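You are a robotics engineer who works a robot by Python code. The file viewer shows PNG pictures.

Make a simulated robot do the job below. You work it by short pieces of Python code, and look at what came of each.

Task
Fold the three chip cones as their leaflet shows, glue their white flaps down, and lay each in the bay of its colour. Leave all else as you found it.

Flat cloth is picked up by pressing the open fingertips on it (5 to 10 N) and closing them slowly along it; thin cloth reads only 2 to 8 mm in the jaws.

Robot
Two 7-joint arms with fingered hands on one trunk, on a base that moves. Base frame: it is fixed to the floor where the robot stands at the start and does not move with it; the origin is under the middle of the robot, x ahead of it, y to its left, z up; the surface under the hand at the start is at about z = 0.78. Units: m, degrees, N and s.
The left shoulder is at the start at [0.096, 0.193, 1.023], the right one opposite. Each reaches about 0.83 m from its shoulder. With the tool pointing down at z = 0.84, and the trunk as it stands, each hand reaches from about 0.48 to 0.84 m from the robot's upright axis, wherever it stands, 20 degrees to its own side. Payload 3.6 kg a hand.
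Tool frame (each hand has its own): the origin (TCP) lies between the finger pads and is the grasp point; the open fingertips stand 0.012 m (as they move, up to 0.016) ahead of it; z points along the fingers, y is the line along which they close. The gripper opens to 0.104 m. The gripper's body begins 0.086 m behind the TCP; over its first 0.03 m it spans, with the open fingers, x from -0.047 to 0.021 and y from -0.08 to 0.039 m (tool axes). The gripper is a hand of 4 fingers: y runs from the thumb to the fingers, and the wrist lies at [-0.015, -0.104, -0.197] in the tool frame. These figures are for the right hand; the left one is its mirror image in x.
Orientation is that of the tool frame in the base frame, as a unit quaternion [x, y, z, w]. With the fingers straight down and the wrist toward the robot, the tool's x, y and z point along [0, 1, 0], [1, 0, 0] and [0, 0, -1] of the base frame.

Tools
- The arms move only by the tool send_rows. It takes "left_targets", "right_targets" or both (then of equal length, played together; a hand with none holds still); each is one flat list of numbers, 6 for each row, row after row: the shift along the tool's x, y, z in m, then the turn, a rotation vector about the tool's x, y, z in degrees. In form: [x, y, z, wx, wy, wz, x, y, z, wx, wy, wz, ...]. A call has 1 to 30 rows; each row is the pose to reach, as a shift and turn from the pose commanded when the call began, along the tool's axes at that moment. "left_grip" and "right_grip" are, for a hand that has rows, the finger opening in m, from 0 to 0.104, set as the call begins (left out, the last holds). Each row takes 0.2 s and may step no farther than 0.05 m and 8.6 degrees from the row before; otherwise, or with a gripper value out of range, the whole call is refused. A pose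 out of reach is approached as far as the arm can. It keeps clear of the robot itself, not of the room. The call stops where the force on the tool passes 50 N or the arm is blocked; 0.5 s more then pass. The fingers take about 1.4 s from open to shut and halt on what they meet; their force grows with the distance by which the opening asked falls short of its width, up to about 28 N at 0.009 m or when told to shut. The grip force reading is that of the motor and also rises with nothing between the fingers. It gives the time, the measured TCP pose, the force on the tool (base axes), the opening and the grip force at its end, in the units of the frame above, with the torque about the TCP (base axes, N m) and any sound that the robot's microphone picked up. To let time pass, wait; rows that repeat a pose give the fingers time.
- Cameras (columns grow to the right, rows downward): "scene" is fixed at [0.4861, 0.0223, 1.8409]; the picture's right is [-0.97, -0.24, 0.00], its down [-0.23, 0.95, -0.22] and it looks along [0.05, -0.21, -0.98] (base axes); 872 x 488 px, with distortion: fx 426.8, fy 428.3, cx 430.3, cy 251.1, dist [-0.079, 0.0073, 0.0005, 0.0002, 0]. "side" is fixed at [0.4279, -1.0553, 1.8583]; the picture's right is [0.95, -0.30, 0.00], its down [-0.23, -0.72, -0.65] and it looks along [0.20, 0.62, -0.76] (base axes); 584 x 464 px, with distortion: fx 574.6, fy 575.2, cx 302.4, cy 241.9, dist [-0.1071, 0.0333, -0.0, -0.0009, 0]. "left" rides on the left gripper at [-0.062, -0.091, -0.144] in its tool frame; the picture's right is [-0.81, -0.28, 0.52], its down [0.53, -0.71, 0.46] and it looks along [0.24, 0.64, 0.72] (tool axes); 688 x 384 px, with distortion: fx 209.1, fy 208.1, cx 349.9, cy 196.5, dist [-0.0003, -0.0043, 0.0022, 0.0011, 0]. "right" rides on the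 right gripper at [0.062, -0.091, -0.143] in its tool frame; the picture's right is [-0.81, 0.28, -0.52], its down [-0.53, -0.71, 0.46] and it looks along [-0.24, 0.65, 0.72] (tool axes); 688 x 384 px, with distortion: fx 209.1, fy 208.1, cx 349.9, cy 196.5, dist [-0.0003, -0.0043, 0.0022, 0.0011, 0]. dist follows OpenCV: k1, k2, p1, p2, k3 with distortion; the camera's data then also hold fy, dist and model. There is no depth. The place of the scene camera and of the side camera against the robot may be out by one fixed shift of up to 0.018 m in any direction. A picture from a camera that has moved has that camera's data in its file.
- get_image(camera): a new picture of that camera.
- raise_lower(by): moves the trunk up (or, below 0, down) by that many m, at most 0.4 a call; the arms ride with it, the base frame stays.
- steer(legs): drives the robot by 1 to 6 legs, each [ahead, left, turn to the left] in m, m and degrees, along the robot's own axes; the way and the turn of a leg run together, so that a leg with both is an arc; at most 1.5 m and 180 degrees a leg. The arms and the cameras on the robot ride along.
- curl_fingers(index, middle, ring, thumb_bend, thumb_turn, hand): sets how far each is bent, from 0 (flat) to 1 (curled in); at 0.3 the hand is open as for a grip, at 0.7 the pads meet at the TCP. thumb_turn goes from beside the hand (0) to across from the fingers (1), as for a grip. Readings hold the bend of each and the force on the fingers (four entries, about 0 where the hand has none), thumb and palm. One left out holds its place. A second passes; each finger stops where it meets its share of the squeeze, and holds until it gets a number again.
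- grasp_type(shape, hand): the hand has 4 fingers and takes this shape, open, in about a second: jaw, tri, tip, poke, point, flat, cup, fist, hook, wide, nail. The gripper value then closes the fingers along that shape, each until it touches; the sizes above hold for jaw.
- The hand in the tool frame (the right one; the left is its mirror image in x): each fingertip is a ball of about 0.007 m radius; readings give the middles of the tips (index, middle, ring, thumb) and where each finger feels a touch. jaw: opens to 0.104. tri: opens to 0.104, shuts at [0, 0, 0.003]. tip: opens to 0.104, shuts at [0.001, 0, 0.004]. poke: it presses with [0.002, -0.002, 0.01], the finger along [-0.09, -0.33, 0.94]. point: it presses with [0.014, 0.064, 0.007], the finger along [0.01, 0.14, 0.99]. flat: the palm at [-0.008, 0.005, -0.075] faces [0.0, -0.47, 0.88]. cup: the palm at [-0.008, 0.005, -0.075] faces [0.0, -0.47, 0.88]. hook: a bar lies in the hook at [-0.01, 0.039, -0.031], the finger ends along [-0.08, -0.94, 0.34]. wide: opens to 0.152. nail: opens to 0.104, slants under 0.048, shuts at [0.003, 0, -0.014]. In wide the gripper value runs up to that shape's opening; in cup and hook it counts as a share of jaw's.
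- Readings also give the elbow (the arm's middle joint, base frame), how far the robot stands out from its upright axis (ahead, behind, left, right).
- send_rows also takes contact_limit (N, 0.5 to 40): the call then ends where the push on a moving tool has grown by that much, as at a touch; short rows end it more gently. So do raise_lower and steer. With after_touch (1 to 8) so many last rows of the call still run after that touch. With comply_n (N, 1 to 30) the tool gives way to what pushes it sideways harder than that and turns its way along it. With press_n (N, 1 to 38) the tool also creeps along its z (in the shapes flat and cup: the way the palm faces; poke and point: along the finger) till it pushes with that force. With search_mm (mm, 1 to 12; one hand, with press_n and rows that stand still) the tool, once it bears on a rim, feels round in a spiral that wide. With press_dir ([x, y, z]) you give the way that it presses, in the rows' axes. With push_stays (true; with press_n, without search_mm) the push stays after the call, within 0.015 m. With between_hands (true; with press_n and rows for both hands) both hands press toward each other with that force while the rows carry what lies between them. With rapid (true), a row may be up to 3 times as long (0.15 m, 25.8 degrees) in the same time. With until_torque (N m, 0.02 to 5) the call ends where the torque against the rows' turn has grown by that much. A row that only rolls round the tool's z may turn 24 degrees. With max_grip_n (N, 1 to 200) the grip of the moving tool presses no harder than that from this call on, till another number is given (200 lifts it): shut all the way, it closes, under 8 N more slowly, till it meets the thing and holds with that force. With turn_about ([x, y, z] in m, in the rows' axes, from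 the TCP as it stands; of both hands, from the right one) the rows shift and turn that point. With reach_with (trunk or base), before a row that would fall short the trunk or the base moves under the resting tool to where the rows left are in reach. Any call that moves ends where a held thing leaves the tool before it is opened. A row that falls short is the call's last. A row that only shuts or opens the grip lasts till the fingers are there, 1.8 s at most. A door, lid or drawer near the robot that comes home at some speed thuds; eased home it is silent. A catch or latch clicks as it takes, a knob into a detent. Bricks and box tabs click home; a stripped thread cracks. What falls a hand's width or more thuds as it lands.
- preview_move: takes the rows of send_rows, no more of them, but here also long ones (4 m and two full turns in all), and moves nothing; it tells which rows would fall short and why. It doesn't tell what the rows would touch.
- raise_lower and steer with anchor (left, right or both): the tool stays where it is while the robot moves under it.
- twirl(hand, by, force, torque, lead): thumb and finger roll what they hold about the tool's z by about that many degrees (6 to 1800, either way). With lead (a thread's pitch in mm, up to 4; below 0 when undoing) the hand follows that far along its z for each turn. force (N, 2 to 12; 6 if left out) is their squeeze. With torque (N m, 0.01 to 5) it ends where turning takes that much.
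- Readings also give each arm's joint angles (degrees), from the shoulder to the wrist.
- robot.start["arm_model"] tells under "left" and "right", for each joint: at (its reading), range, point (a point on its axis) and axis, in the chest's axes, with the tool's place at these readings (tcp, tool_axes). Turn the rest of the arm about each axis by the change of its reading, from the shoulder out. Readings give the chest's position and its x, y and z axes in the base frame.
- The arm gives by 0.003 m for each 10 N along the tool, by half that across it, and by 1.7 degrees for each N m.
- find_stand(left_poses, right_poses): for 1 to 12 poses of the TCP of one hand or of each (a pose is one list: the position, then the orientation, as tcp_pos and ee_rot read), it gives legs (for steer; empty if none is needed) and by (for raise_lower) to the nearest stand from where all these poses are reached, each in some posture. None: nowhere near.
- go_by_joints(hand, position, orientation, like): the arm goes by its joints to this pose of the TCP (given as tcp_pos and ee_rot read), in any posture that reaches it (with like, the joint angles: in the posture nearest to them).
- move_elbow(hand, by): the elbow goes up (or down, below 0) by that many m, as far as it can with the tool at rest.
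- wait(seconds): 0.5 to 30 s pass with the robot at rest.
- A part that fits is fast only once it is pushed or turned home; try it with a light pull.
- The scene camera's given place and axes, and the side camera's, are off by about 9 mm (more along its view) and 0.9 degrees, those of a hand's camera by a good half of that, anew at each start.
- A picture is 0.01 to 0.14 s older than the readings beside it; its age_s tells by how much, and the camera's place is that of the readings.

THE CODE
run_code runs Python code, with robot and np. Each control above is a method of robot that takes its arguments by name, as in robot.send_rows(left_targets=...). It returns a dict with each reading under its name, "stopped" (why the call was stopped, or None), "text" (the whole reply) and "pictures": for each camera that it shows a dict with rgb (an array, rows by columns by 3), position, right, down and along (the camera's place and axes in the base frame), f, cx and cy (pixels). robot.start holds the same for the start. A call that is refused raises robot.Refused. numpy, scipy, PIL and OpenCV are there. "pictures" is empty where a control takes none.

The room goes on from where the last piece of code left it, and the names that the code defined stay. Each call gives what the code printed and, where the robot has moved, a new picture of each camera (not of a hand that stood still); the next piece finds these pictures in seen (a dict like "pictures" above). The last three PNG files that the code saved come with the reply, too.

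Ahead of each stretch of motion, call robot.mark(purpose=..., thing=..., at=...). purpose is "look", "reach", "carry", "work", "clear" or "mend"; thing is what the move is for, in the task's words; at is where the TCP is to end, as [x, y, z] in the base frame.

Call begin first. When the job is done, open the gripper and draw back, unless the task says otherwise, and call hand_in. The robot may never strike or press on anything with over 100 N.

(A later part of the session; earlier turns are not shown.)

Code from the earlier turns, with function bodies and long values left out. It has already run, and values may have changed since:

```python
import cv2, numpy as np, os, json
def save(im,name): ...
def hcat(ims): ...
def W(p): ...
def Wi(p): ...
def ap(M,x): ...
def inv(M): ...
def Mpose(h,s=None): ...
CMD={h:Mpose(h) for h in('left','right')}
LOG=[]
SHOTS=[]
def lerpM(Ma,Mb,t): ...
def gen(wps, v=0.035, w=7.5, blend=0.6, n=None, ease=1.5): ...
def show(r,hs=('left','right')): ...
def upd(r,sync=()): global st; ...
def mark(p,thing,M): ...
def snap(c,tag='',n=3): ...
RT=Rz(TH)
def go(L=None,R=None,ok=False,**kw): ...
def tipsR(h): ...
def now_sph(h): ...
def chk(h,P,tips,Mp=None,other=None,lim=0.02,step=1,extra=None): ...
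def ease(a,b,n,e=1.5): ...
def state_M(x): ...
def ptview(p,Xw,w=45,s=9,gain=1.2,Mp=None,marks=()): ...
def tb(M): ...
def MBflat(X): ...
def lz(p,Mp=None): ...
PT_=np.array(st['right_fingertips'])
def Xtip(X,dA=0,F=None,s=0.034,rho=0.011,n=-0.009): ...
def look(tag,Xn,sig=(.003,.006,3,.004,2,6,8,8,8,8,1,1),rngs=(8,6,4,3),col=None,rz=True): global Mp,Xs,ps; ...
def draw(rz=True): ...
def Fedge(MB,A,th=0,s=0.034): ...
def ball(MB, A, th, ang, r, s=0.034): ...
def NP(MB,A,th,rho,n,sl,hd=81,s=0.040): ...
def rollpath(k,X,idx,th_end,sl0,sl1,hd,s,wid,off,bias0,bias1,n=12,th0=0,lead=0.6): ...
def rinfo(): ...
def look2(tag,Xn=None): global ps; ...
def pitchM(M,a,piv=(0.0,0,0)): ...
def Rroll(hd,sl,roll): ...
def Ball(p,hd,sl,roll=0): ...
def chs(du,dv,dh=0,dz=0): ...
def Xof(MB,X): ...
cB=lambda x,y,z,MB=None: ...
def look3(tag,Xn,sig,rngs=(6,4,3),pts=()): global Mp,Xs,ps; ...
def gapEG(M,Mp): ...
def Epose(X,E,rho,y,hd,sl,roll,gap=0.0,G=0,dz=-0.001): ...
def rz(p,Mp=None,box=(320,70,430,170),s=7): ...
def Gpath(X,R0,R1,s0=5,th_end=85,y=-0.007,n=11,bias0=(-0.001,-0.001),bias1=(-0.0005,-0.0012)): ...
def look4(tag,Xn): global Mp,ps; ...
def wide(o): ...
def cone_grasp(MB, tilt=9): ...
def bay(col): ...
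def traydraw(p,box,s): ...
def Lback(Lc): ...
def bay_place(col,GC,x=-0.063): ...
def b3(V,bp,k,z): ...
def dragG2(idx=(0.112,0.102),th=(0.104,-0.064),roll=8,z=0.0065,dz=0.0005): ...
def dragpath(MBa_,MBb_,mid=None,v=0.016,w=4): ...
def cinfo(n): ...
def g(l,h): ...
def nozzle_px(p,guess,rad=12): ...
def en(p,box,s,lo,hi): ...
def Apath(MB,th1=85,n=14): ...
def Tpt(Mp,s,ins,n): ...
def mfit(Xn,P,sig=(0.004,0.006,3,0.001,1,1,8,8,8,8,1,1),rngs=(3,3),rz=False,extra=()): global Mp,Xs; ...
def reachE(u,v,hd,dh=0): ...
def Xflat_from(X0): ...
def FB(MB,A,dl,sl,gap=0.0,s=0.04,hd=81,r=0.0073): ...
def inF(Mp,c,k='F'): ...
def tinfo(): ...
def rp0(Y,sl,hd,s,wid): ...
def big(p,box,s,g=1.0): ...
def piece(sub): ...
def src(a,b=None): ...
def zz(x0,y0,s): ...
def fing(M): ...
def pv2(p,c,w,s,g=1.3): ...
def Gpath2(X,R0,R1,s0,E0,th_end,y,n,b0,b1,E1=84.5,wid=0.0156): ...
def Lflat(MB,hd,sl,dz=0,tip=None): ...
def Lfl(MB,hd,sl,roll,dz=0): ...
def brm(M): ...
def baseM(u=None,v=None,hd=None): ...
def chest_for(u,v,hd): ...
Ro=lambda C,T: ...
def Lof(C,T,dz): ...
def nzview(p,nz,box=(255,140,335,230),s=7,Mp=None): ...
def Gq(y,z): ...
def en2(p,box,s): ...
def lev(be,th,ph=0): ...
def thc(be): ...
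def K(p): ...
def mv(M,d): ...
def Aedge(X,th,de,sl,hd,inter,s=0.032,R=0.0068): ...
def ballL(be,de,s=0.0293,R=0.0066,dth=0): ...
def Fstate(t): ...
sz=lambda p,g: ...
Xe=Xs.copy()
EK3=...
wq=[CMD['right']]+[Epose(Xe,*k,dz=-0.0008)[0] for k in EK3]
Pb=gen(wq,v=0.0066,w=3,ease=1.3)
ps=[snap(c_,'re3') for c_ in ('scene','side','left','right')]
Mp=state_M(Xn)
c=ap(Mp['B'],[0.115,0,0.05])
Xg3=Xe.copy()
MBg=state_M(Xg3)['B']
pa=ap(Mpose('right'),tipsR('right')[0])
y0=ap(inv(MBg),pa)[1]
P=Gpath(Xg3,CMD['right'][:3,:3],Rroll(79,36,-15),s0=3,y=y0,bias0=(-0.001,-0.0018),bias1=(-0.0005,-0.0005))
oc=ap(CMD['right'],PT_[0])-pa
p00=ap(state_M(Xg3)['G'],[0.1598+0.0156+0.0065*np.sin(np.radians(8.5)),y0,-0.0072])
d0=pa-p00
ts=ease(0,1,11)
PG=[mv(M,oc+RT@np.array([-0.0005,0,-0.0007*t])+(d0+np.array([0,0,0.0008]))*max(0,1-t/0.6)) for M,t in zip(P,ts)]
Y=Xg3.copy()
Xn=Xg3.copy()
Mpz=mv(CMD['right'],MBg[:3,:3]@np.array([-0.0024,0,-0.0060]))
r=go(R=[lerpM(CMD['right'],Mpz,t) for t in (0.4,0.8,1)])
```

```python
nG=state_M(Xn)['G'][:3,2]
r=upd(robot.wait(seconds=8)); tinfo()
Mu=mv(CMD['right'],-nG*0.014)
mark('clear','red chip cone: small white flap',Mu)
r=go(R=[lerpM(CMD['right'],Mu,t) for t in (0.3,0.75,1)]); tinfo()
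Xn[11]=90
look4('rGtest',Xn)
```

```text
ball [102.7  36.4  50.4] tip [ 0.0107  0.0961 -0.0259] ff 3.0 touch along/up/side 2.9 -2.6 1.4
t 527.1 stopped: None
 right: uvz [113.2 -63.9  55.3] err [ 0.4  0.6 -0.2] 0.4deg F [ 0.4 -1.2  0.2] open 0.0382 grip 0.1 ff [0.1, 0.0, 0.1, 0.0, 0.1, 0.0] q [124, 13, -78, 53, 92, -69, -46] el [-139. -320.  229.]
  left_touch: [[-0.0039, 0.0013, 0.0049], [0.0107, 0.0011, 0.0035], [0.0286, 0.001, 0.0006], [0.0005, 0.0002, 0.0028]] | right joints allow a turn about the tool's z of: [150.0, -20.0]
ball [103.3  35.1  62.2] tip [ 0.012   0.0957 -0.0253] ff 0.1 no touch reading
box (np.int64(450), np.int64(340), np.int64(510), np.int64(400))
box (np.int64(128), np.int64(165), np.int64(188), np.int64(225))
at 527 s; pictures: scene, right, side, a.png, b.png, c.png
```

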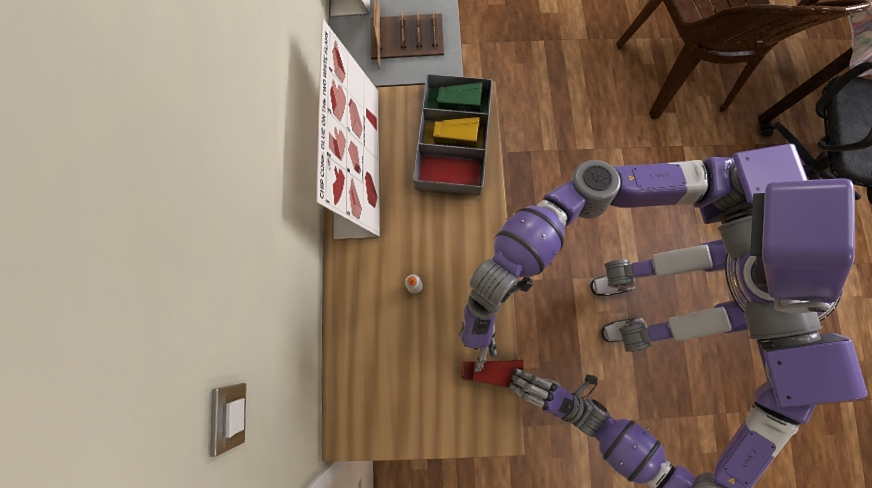

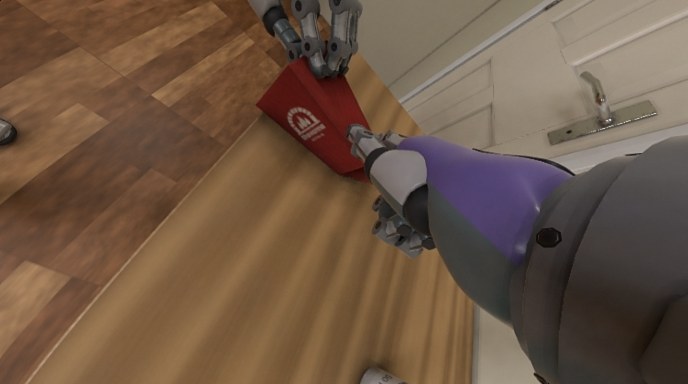

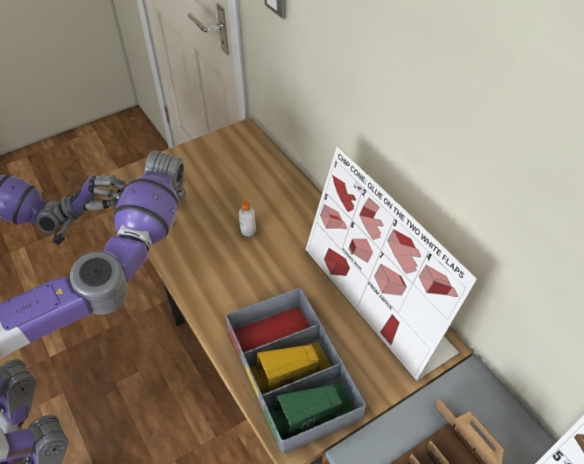

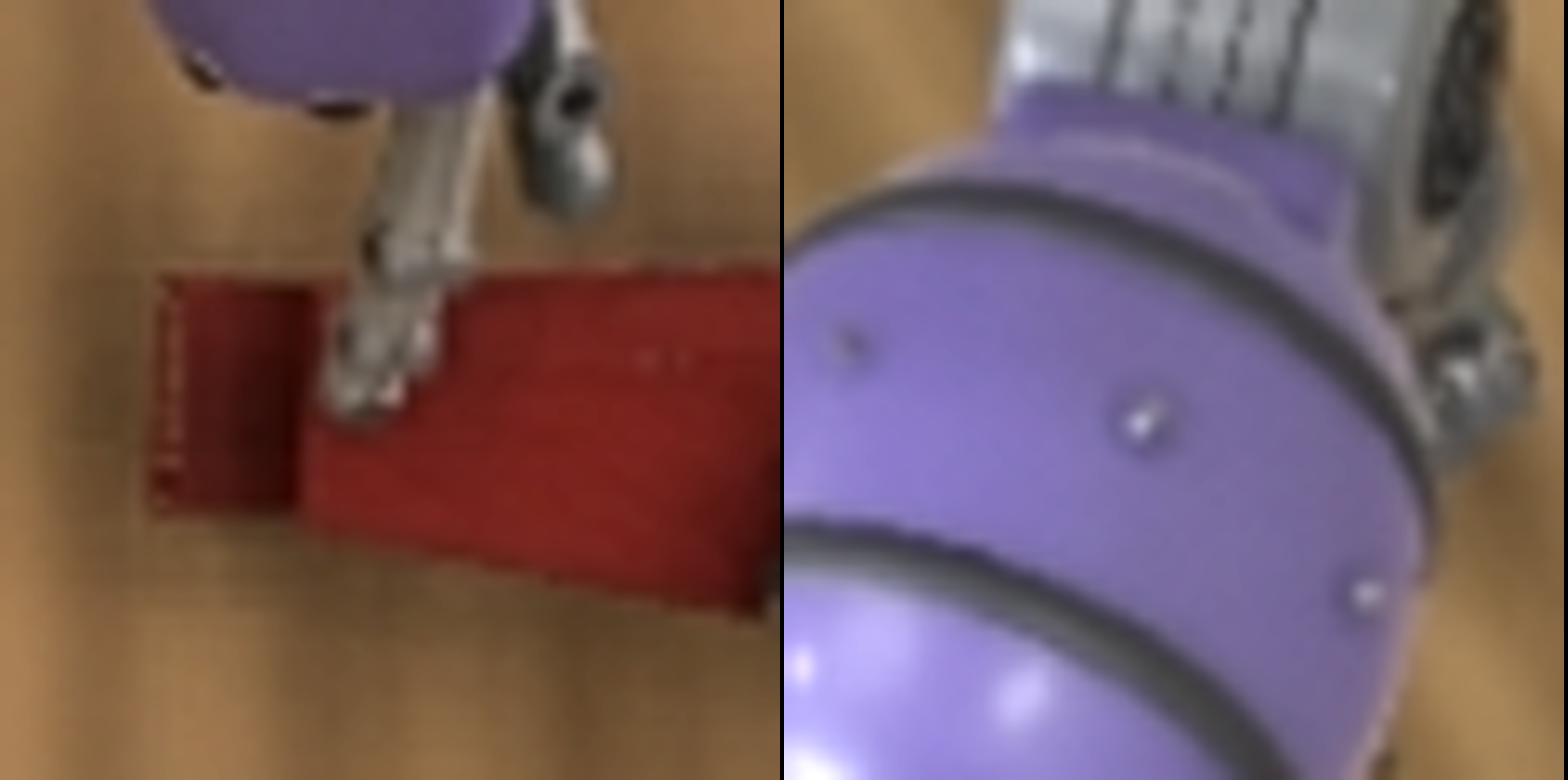

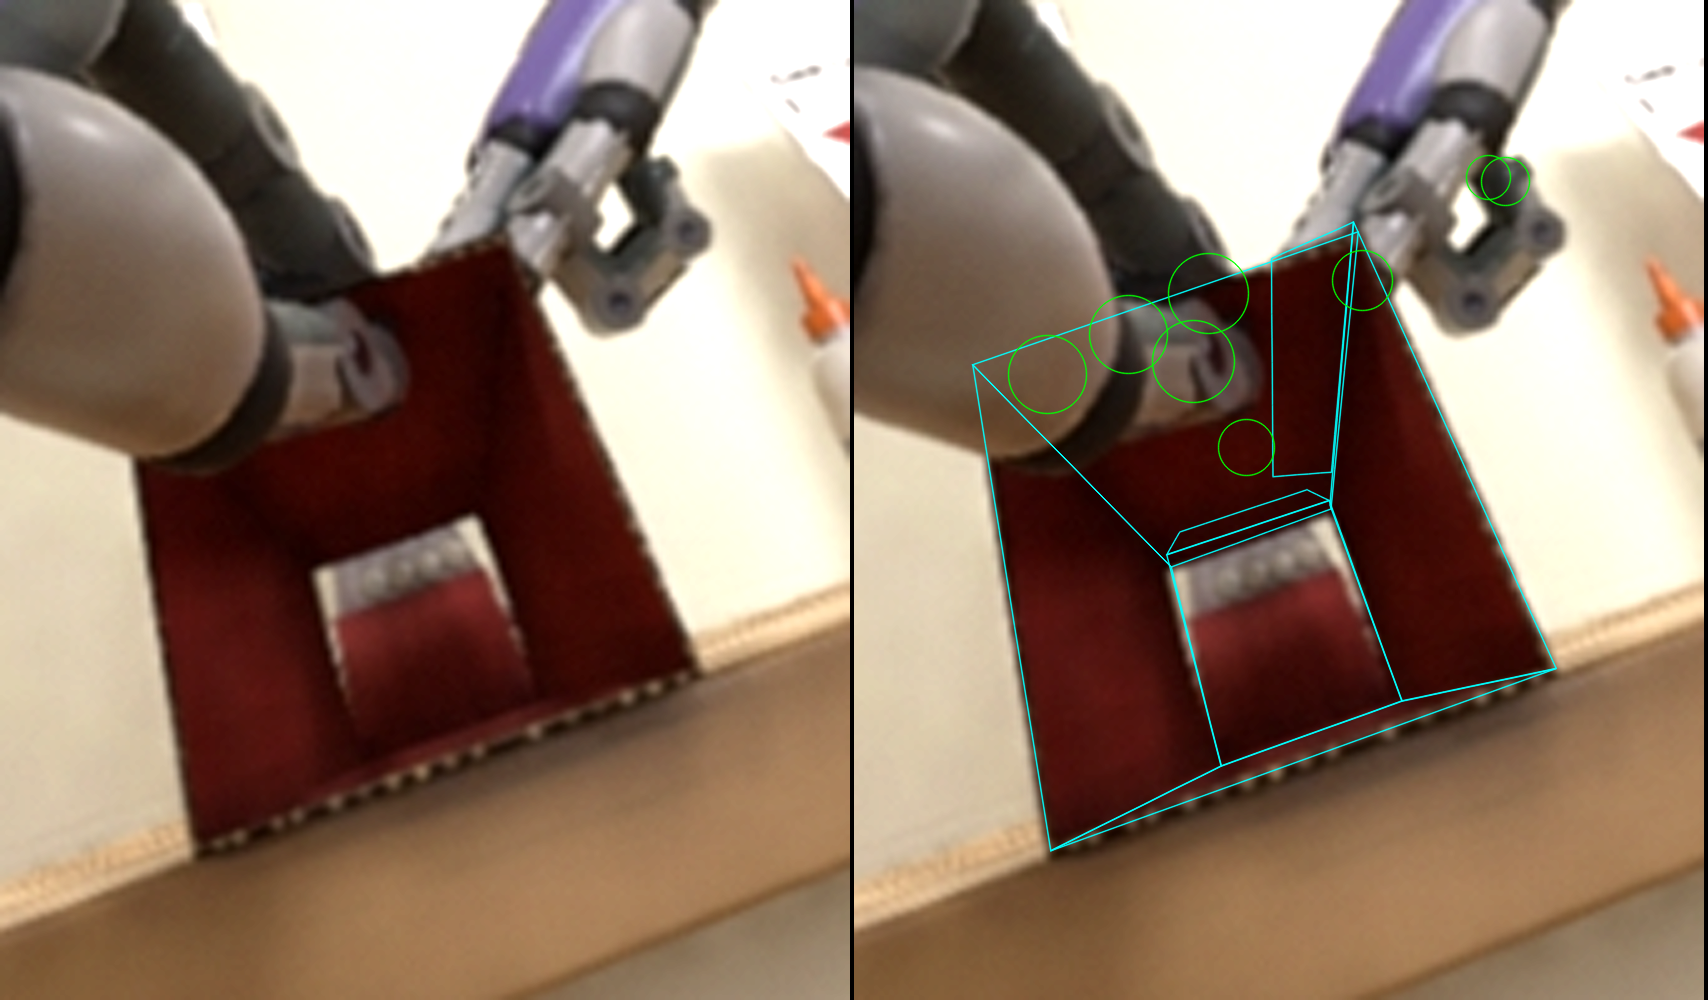

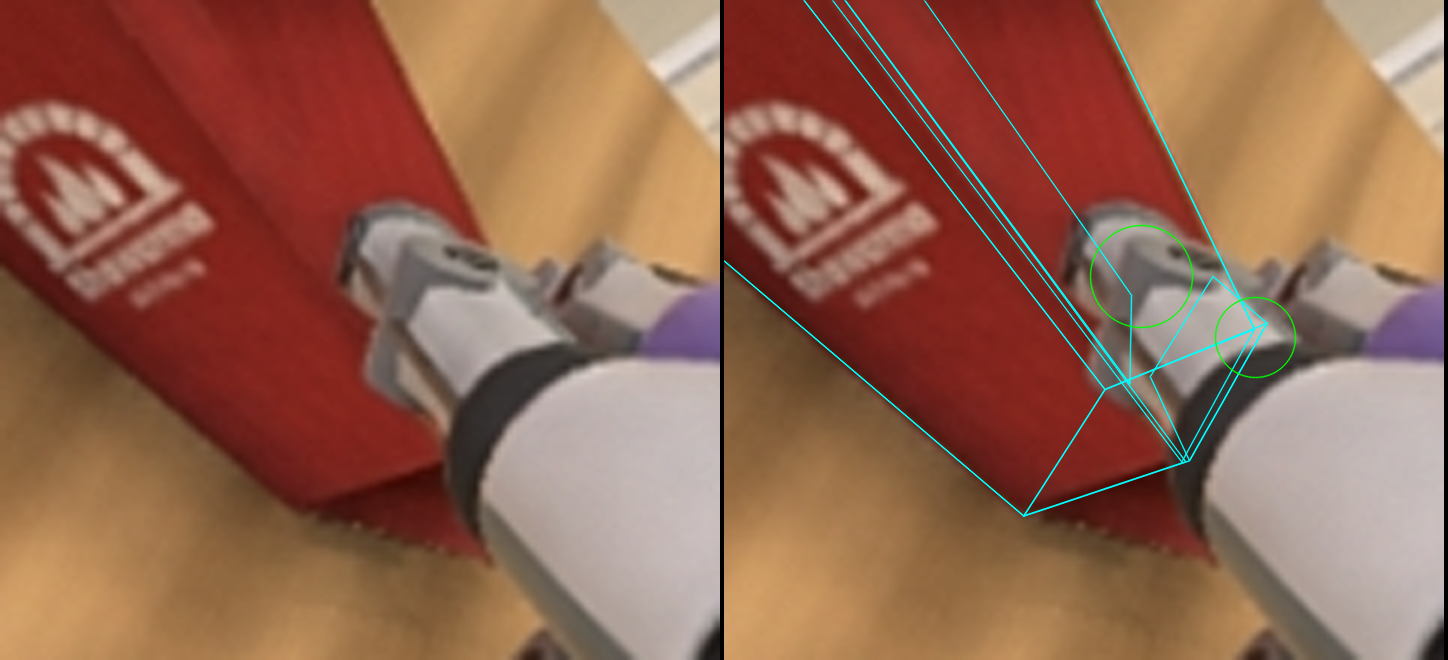

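```python
import inspect
import linecache,sys
Xn=Xg3.copy(); Xn[10:]=[48,45]
look4('rGfail',Xn)
```

```text
box (np.int64(450), np.int64(340), np.int64(510), np.int64(400))
box (np.int64(128), np.int64(165), np.int64(188), np.int64(225))
at 527 s; pictures: a.png, b.png, c.png
```

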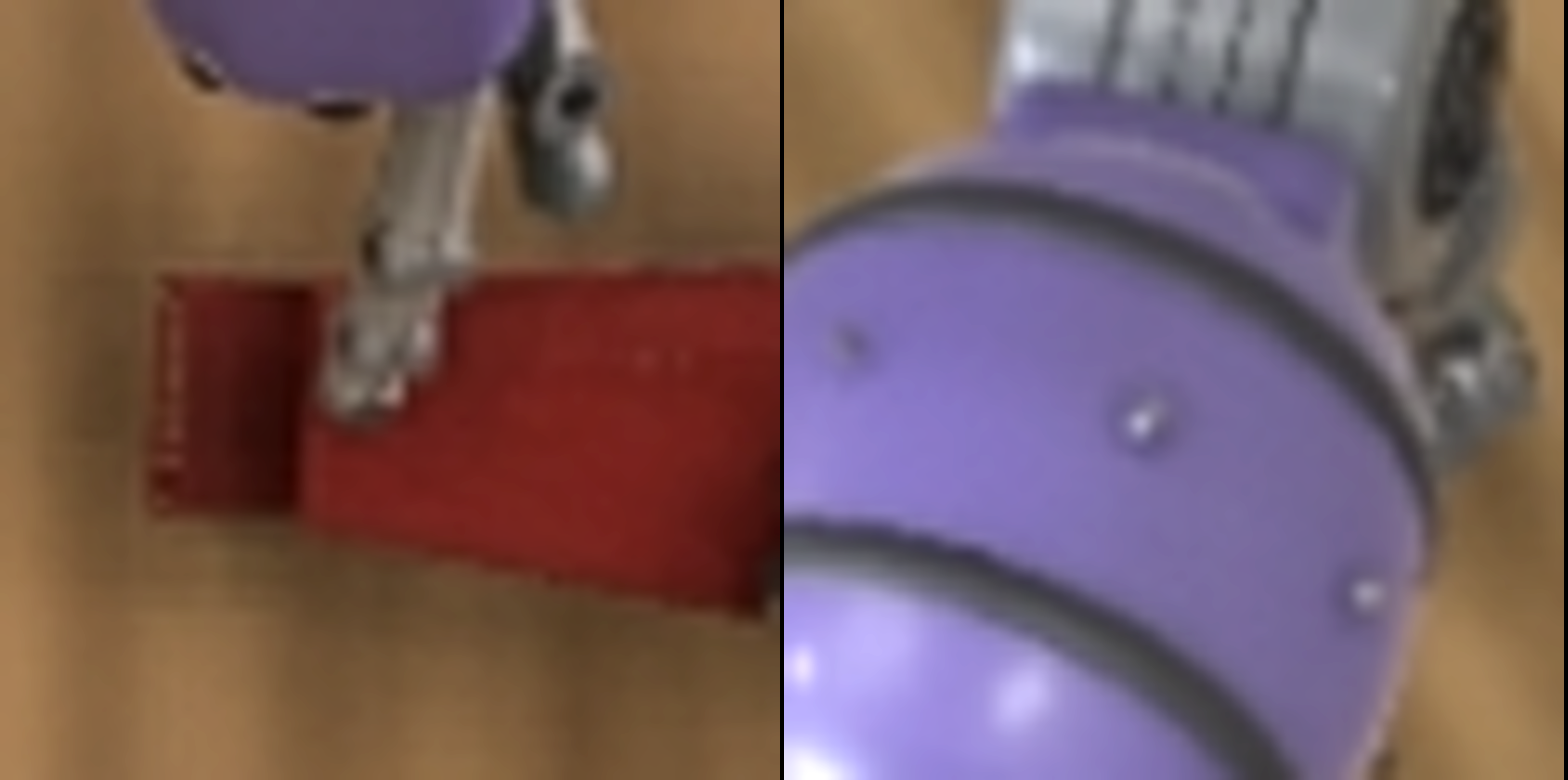

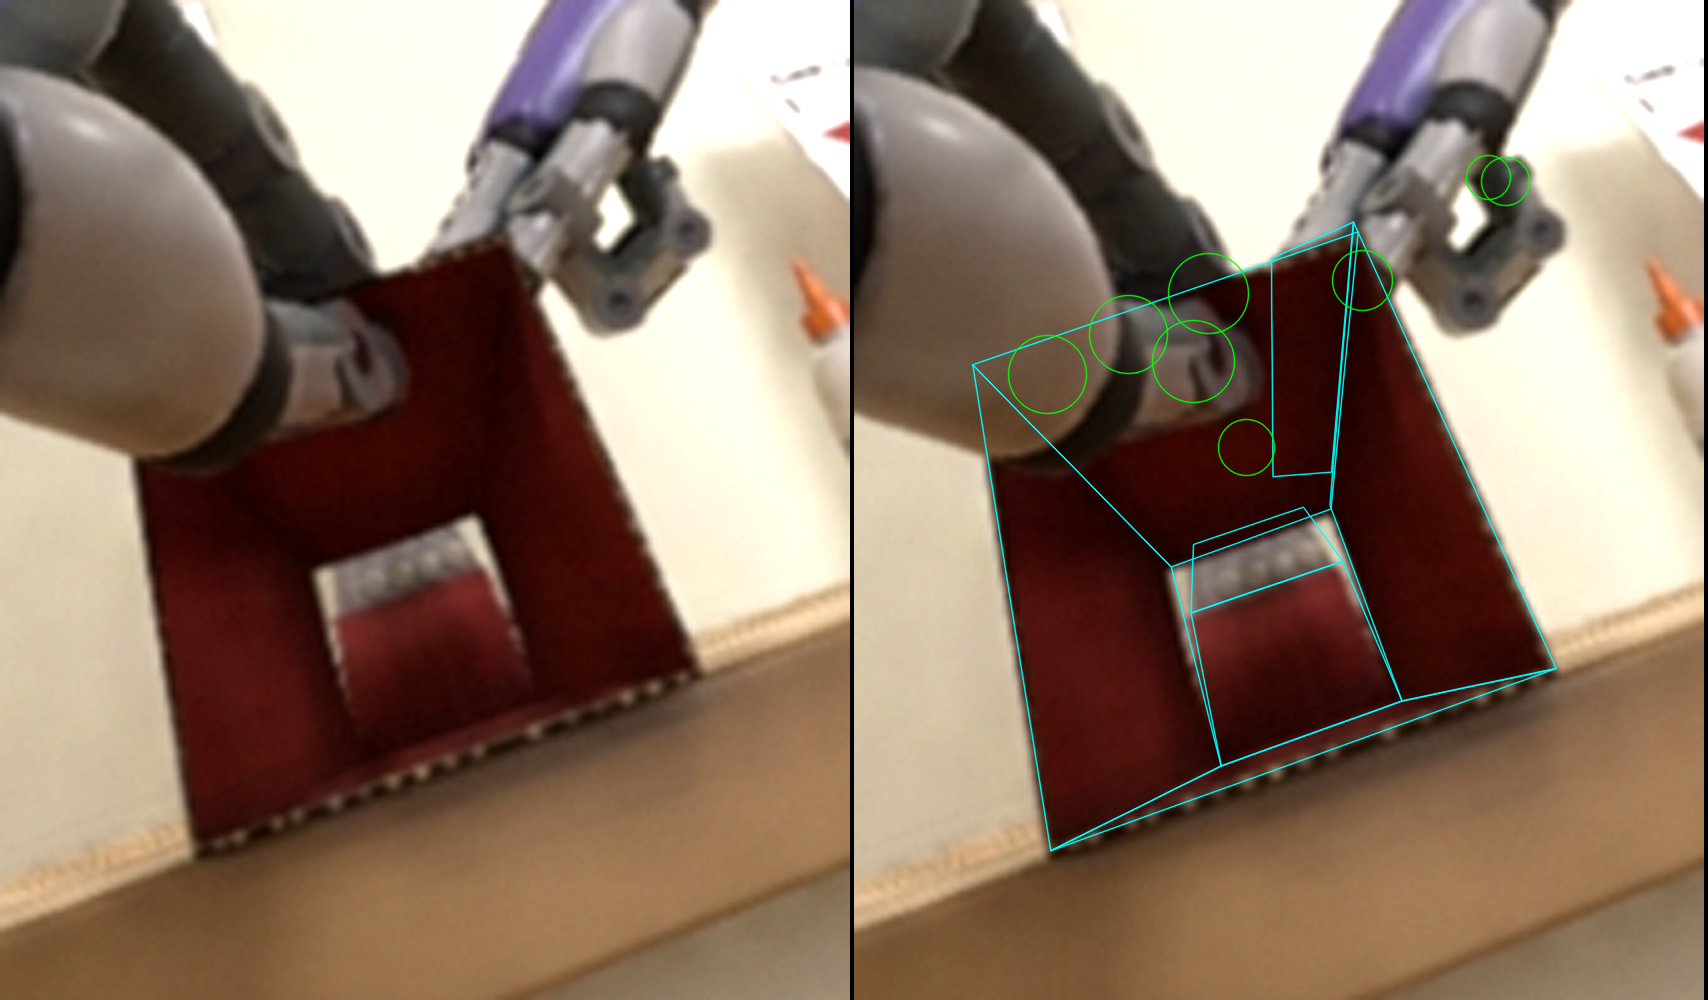

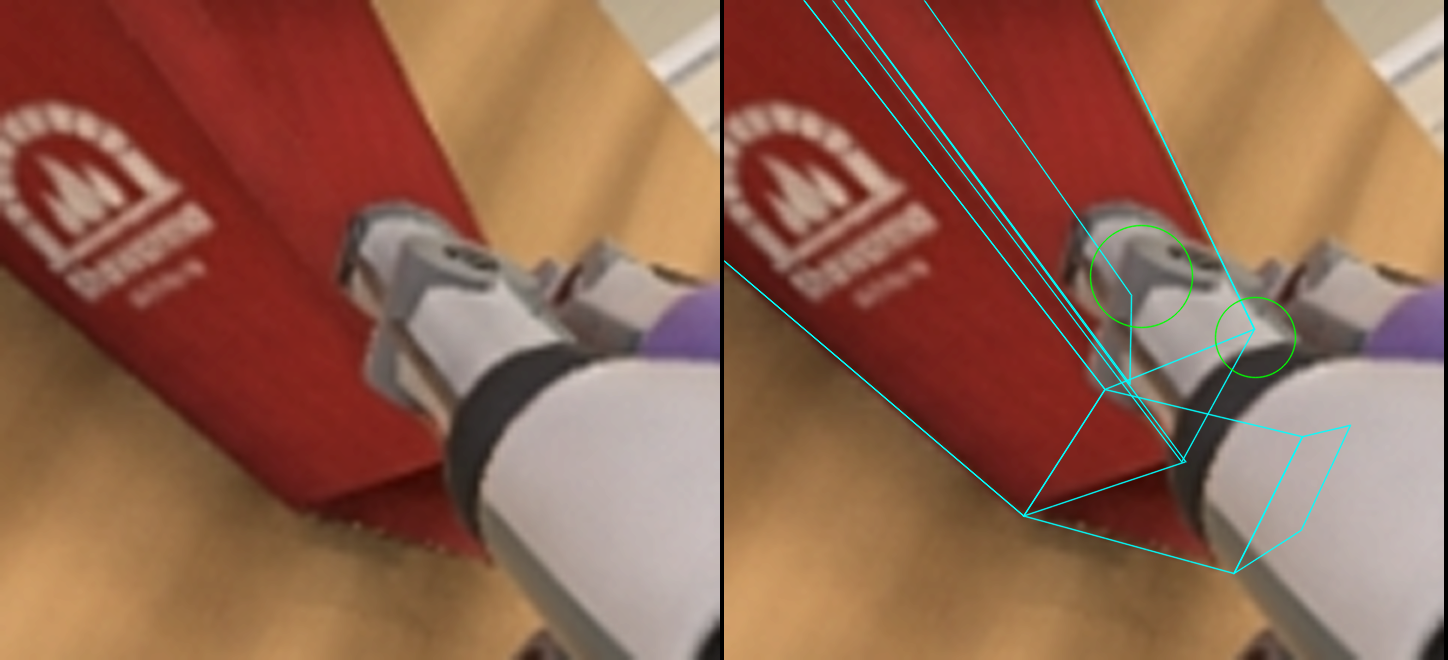

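```python
print([k for k in (SHOTS.keys() if isinstance(SHOTS,dict) else [])][-40:] if isinstance(SHOTS,dict) else (len(SHOTS),type(SHOTS[-1])))
for i,l in enumerate(LOG):
    if 340<l['time_s']<385 or l['time_s']>505:
        Mr=Mpose('right',l); t=np.array(l['right_fingertips'][0]); tc=l.get('right_touch')
        tch=None if not tc or tc[0] is None else (Wi(ap(Mr,tc[0]))*1e3).round(1)
        print(i,l['time_s'],(Wi(ap(Mr,t))*1e3).round(1),'touch',tch,'ff',l['right_finger forces'][0],'F',l.get('right_force'),'L',l.get('left_force'))
print(LOG[-1].keys())
```

```text
(512, <class 'dict'>)
136 343.2 [124.6  25.7  66.3] touch None ff 0.2 F None L None
137 346.1 [99.1 29.8 52.5] touch None ff 0.0 F None L None
138 350.7 [121.7  26.7  61.8] touch None ff 0.3 F None L None
139 353.6 [104.6  30.7  55.3] touch [102.4  29.8  51.6] ff 1.0 F None L None
140 354.4 [103.3  29.9  51.2] touch [103.2  31.1  47.1] ff 2.5 F None L None
141 362.4 [102.7  32.6  52.2] touch [102.7  31.9  46.6] ff 2.6 F None L None
142 363.5 [104.6  28.5  62.1] touch None ff 0.0 F None L None
143 371.4 [158.7  50.4 119.5] touch None ff 0.1 F None L None
144 372.3 [141.1  48.4 110.6] touch None ff 0.0 F None L None
145 374.2 [134.4  48.   45.1] touch None ff 0.0 F None L None
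146 375.8 [118.6  49.3  39.6] touch [111.2  49.9  43.5] ff 5.8 F None L None
147 380.8 [ 171.6 -652.8  118.1] touch [ 165.5 -653.1  119.9] ff 4.6 F None L None
148 382.3 [ 174.5 -655.    48. ] touch [ 168.6 -655.3   50.4] ff 4.4 F None L None
149 383.4 [ 172.5 -654.5   46.7] touch [ 166.5 -654.5   49.1] ff 4.8 F None L None
198 505.6 [31.  44.7 67.5] touch [29.1 44.3 62.1] ff 4.6 F None L None
199 506.5 [31.2 41.  75.6] touch None ff 0.0 F None L None
200 509.4 [144.4  11.1  10.1] touch None ff 0.1 F None L None
201 511.3 [144.1  11.3  13.5] touch [143.   16.1  19. ] ff 0.6 F None L None
202 514.6 [121.6  34.9  58. ] touch None ff 0.2 F None L None
203 517.3 [104.4  35.3  56. ] touch [102.2  36.4  50.6] ff 1.1 F None L None
204 518.2 [102.7  36.3  50.7] touch [102.4  37.8  46.2] ff 3.5 F None L None
205 526.2 [102.7  36.4  50.4] touch [102.2  37.2  46.4] ff 3.0 F None L None
206 527.1 [103.3  35.1  62.2] touch None ff 0.1 F None L None
dict_keys(['stopped', 'text', 'time_s', 'left_tcp_pos', 'left_ee_rot', 'left_wrist_force', 'left_wrist_torque', 'left_opening', 'left_grasp_force', 'left_shape', 'left_bend', 'left_finger forces', 'left_fingertips', 'left_touch', 'left_joint angles', 'left_elbow', 'right_tcp_pos', 'right_ee_rot', 'right_wrist_force', 'right_wrist_torque', 'right_opening', 'right_grasp_force', 'right_shape', 'right_bend', 'right_finger forces', 'right_fingertips', 'right_joint angles', 'right_elbow', "right joints allow a turn about the tool's z of", 'trunk travel left (down, up)', 'robot x, y, heading', 'stands out', 'chest position', 'chest axes'])
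at 527 s; pictures: none, as the robot has not moved
```

```python
tags=[(i,p['tag'],p['cam']) for i,p in enumerate(SHOTS) if p['tag'] in ('gG85','gGtest','rG85','rGtest','e4','re3')]
print(tags)
g=lambda t,c:[p for p in SHOTS if p['tag']==t and p['cam']==c][-1]
save(hcat([lz(g('gG85','left')),lz(g('rG85','left'))]),'a.png')
cg=W([0.104,0.034,0.045])
save(hcat([ptview(g('gG85','scene'),cg,25,12),ptview(g('gGtest','scene'),cg,25,12),ptview(g('rG85','scene'),cg,25,12)]),'b.png')
save(hcat([rz(g('gG85','right'),None,(290,90,410,200),6),rz(g('rG85','right'),None,(290,90,410,200),6)]),'c.png')
for i in (139,140,141,142,203,204,205,206): l=LOG[i]; print(i,l['left_wrist_force'],l['right_wrist_force'],tb(Mpose('left',l)))
```

```text
[(330, 'e4', 'scene'), (331, 'e4', 'side'), (332, 'e4', 'left'), (333, 'e4', 'right'), (334, 'gG85', 'scene'), (335, 'gG85', 'side'), (336, 'gG85', 'left'), (337, 'gG85', 'right'), (338, 'gGtest', 'scene'), (339, 'gGtest', 'side'), (340, 'gGtest', 'left'), (341, 'gGtest', 'right'), (496, 're3', 'scene'), (497, 're3', 'side'), (498, 're3', 'left'), (499, 're3', 'right'), (500, 'rG85', 'scene'), (501, 'rG85', 'side'), (502, 'rG85', 'left'), (503, 'rG85', 'right'), (504, 'rGtest', 'scene'), (505, 'rGtest', 'side'), (506, 'rGtest', 'left'), (507, 'rGtest', 'right')]
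box (np.int64(451), np.int64(342), np.int64(501), np.int64(392))
box (np.int64(451), np.int64(342), np.int64(501), np.int64(392))
box (np.int64(451), np.int64(342), np.int64(501), np.int64(392))
139 [-0.5, -0.1, 5.1] [0.3, -0.4, 1.4] [14.8 52.  63.1]
140 [-0.2, 0.2, 4.5] [1.1, -0.4, 2.7] [14.8 52.  63.1]
141 [0.1, 0.6, 4.6] [0.6, 0.1, 2.3] [14.7 52.1 63.1]
142 [0.0, 0.0, 5.3] [-0.4, -0.2, 1.0] [14.9 52.2 63.1]
203 [-1.5, 0.3, 7.0] [0.1, 0.6, 0.5] [12.7 50.8 64.4]
204 [-0.6, -0.8, 7.3] [1.7, -1.1, 3.4] [12.7 50.8 64.4]
205 [-0.8, -0.9, 6.9] [0.3, 0.5, 2.6] [12.6 50.7 64.6]
206 [-0.3, -0.6, 7.8] [0.7, -1.1, 0.2] [12.7 50.9 64.6]
at 527 s; pictures: a.png, b.png, c.png
```

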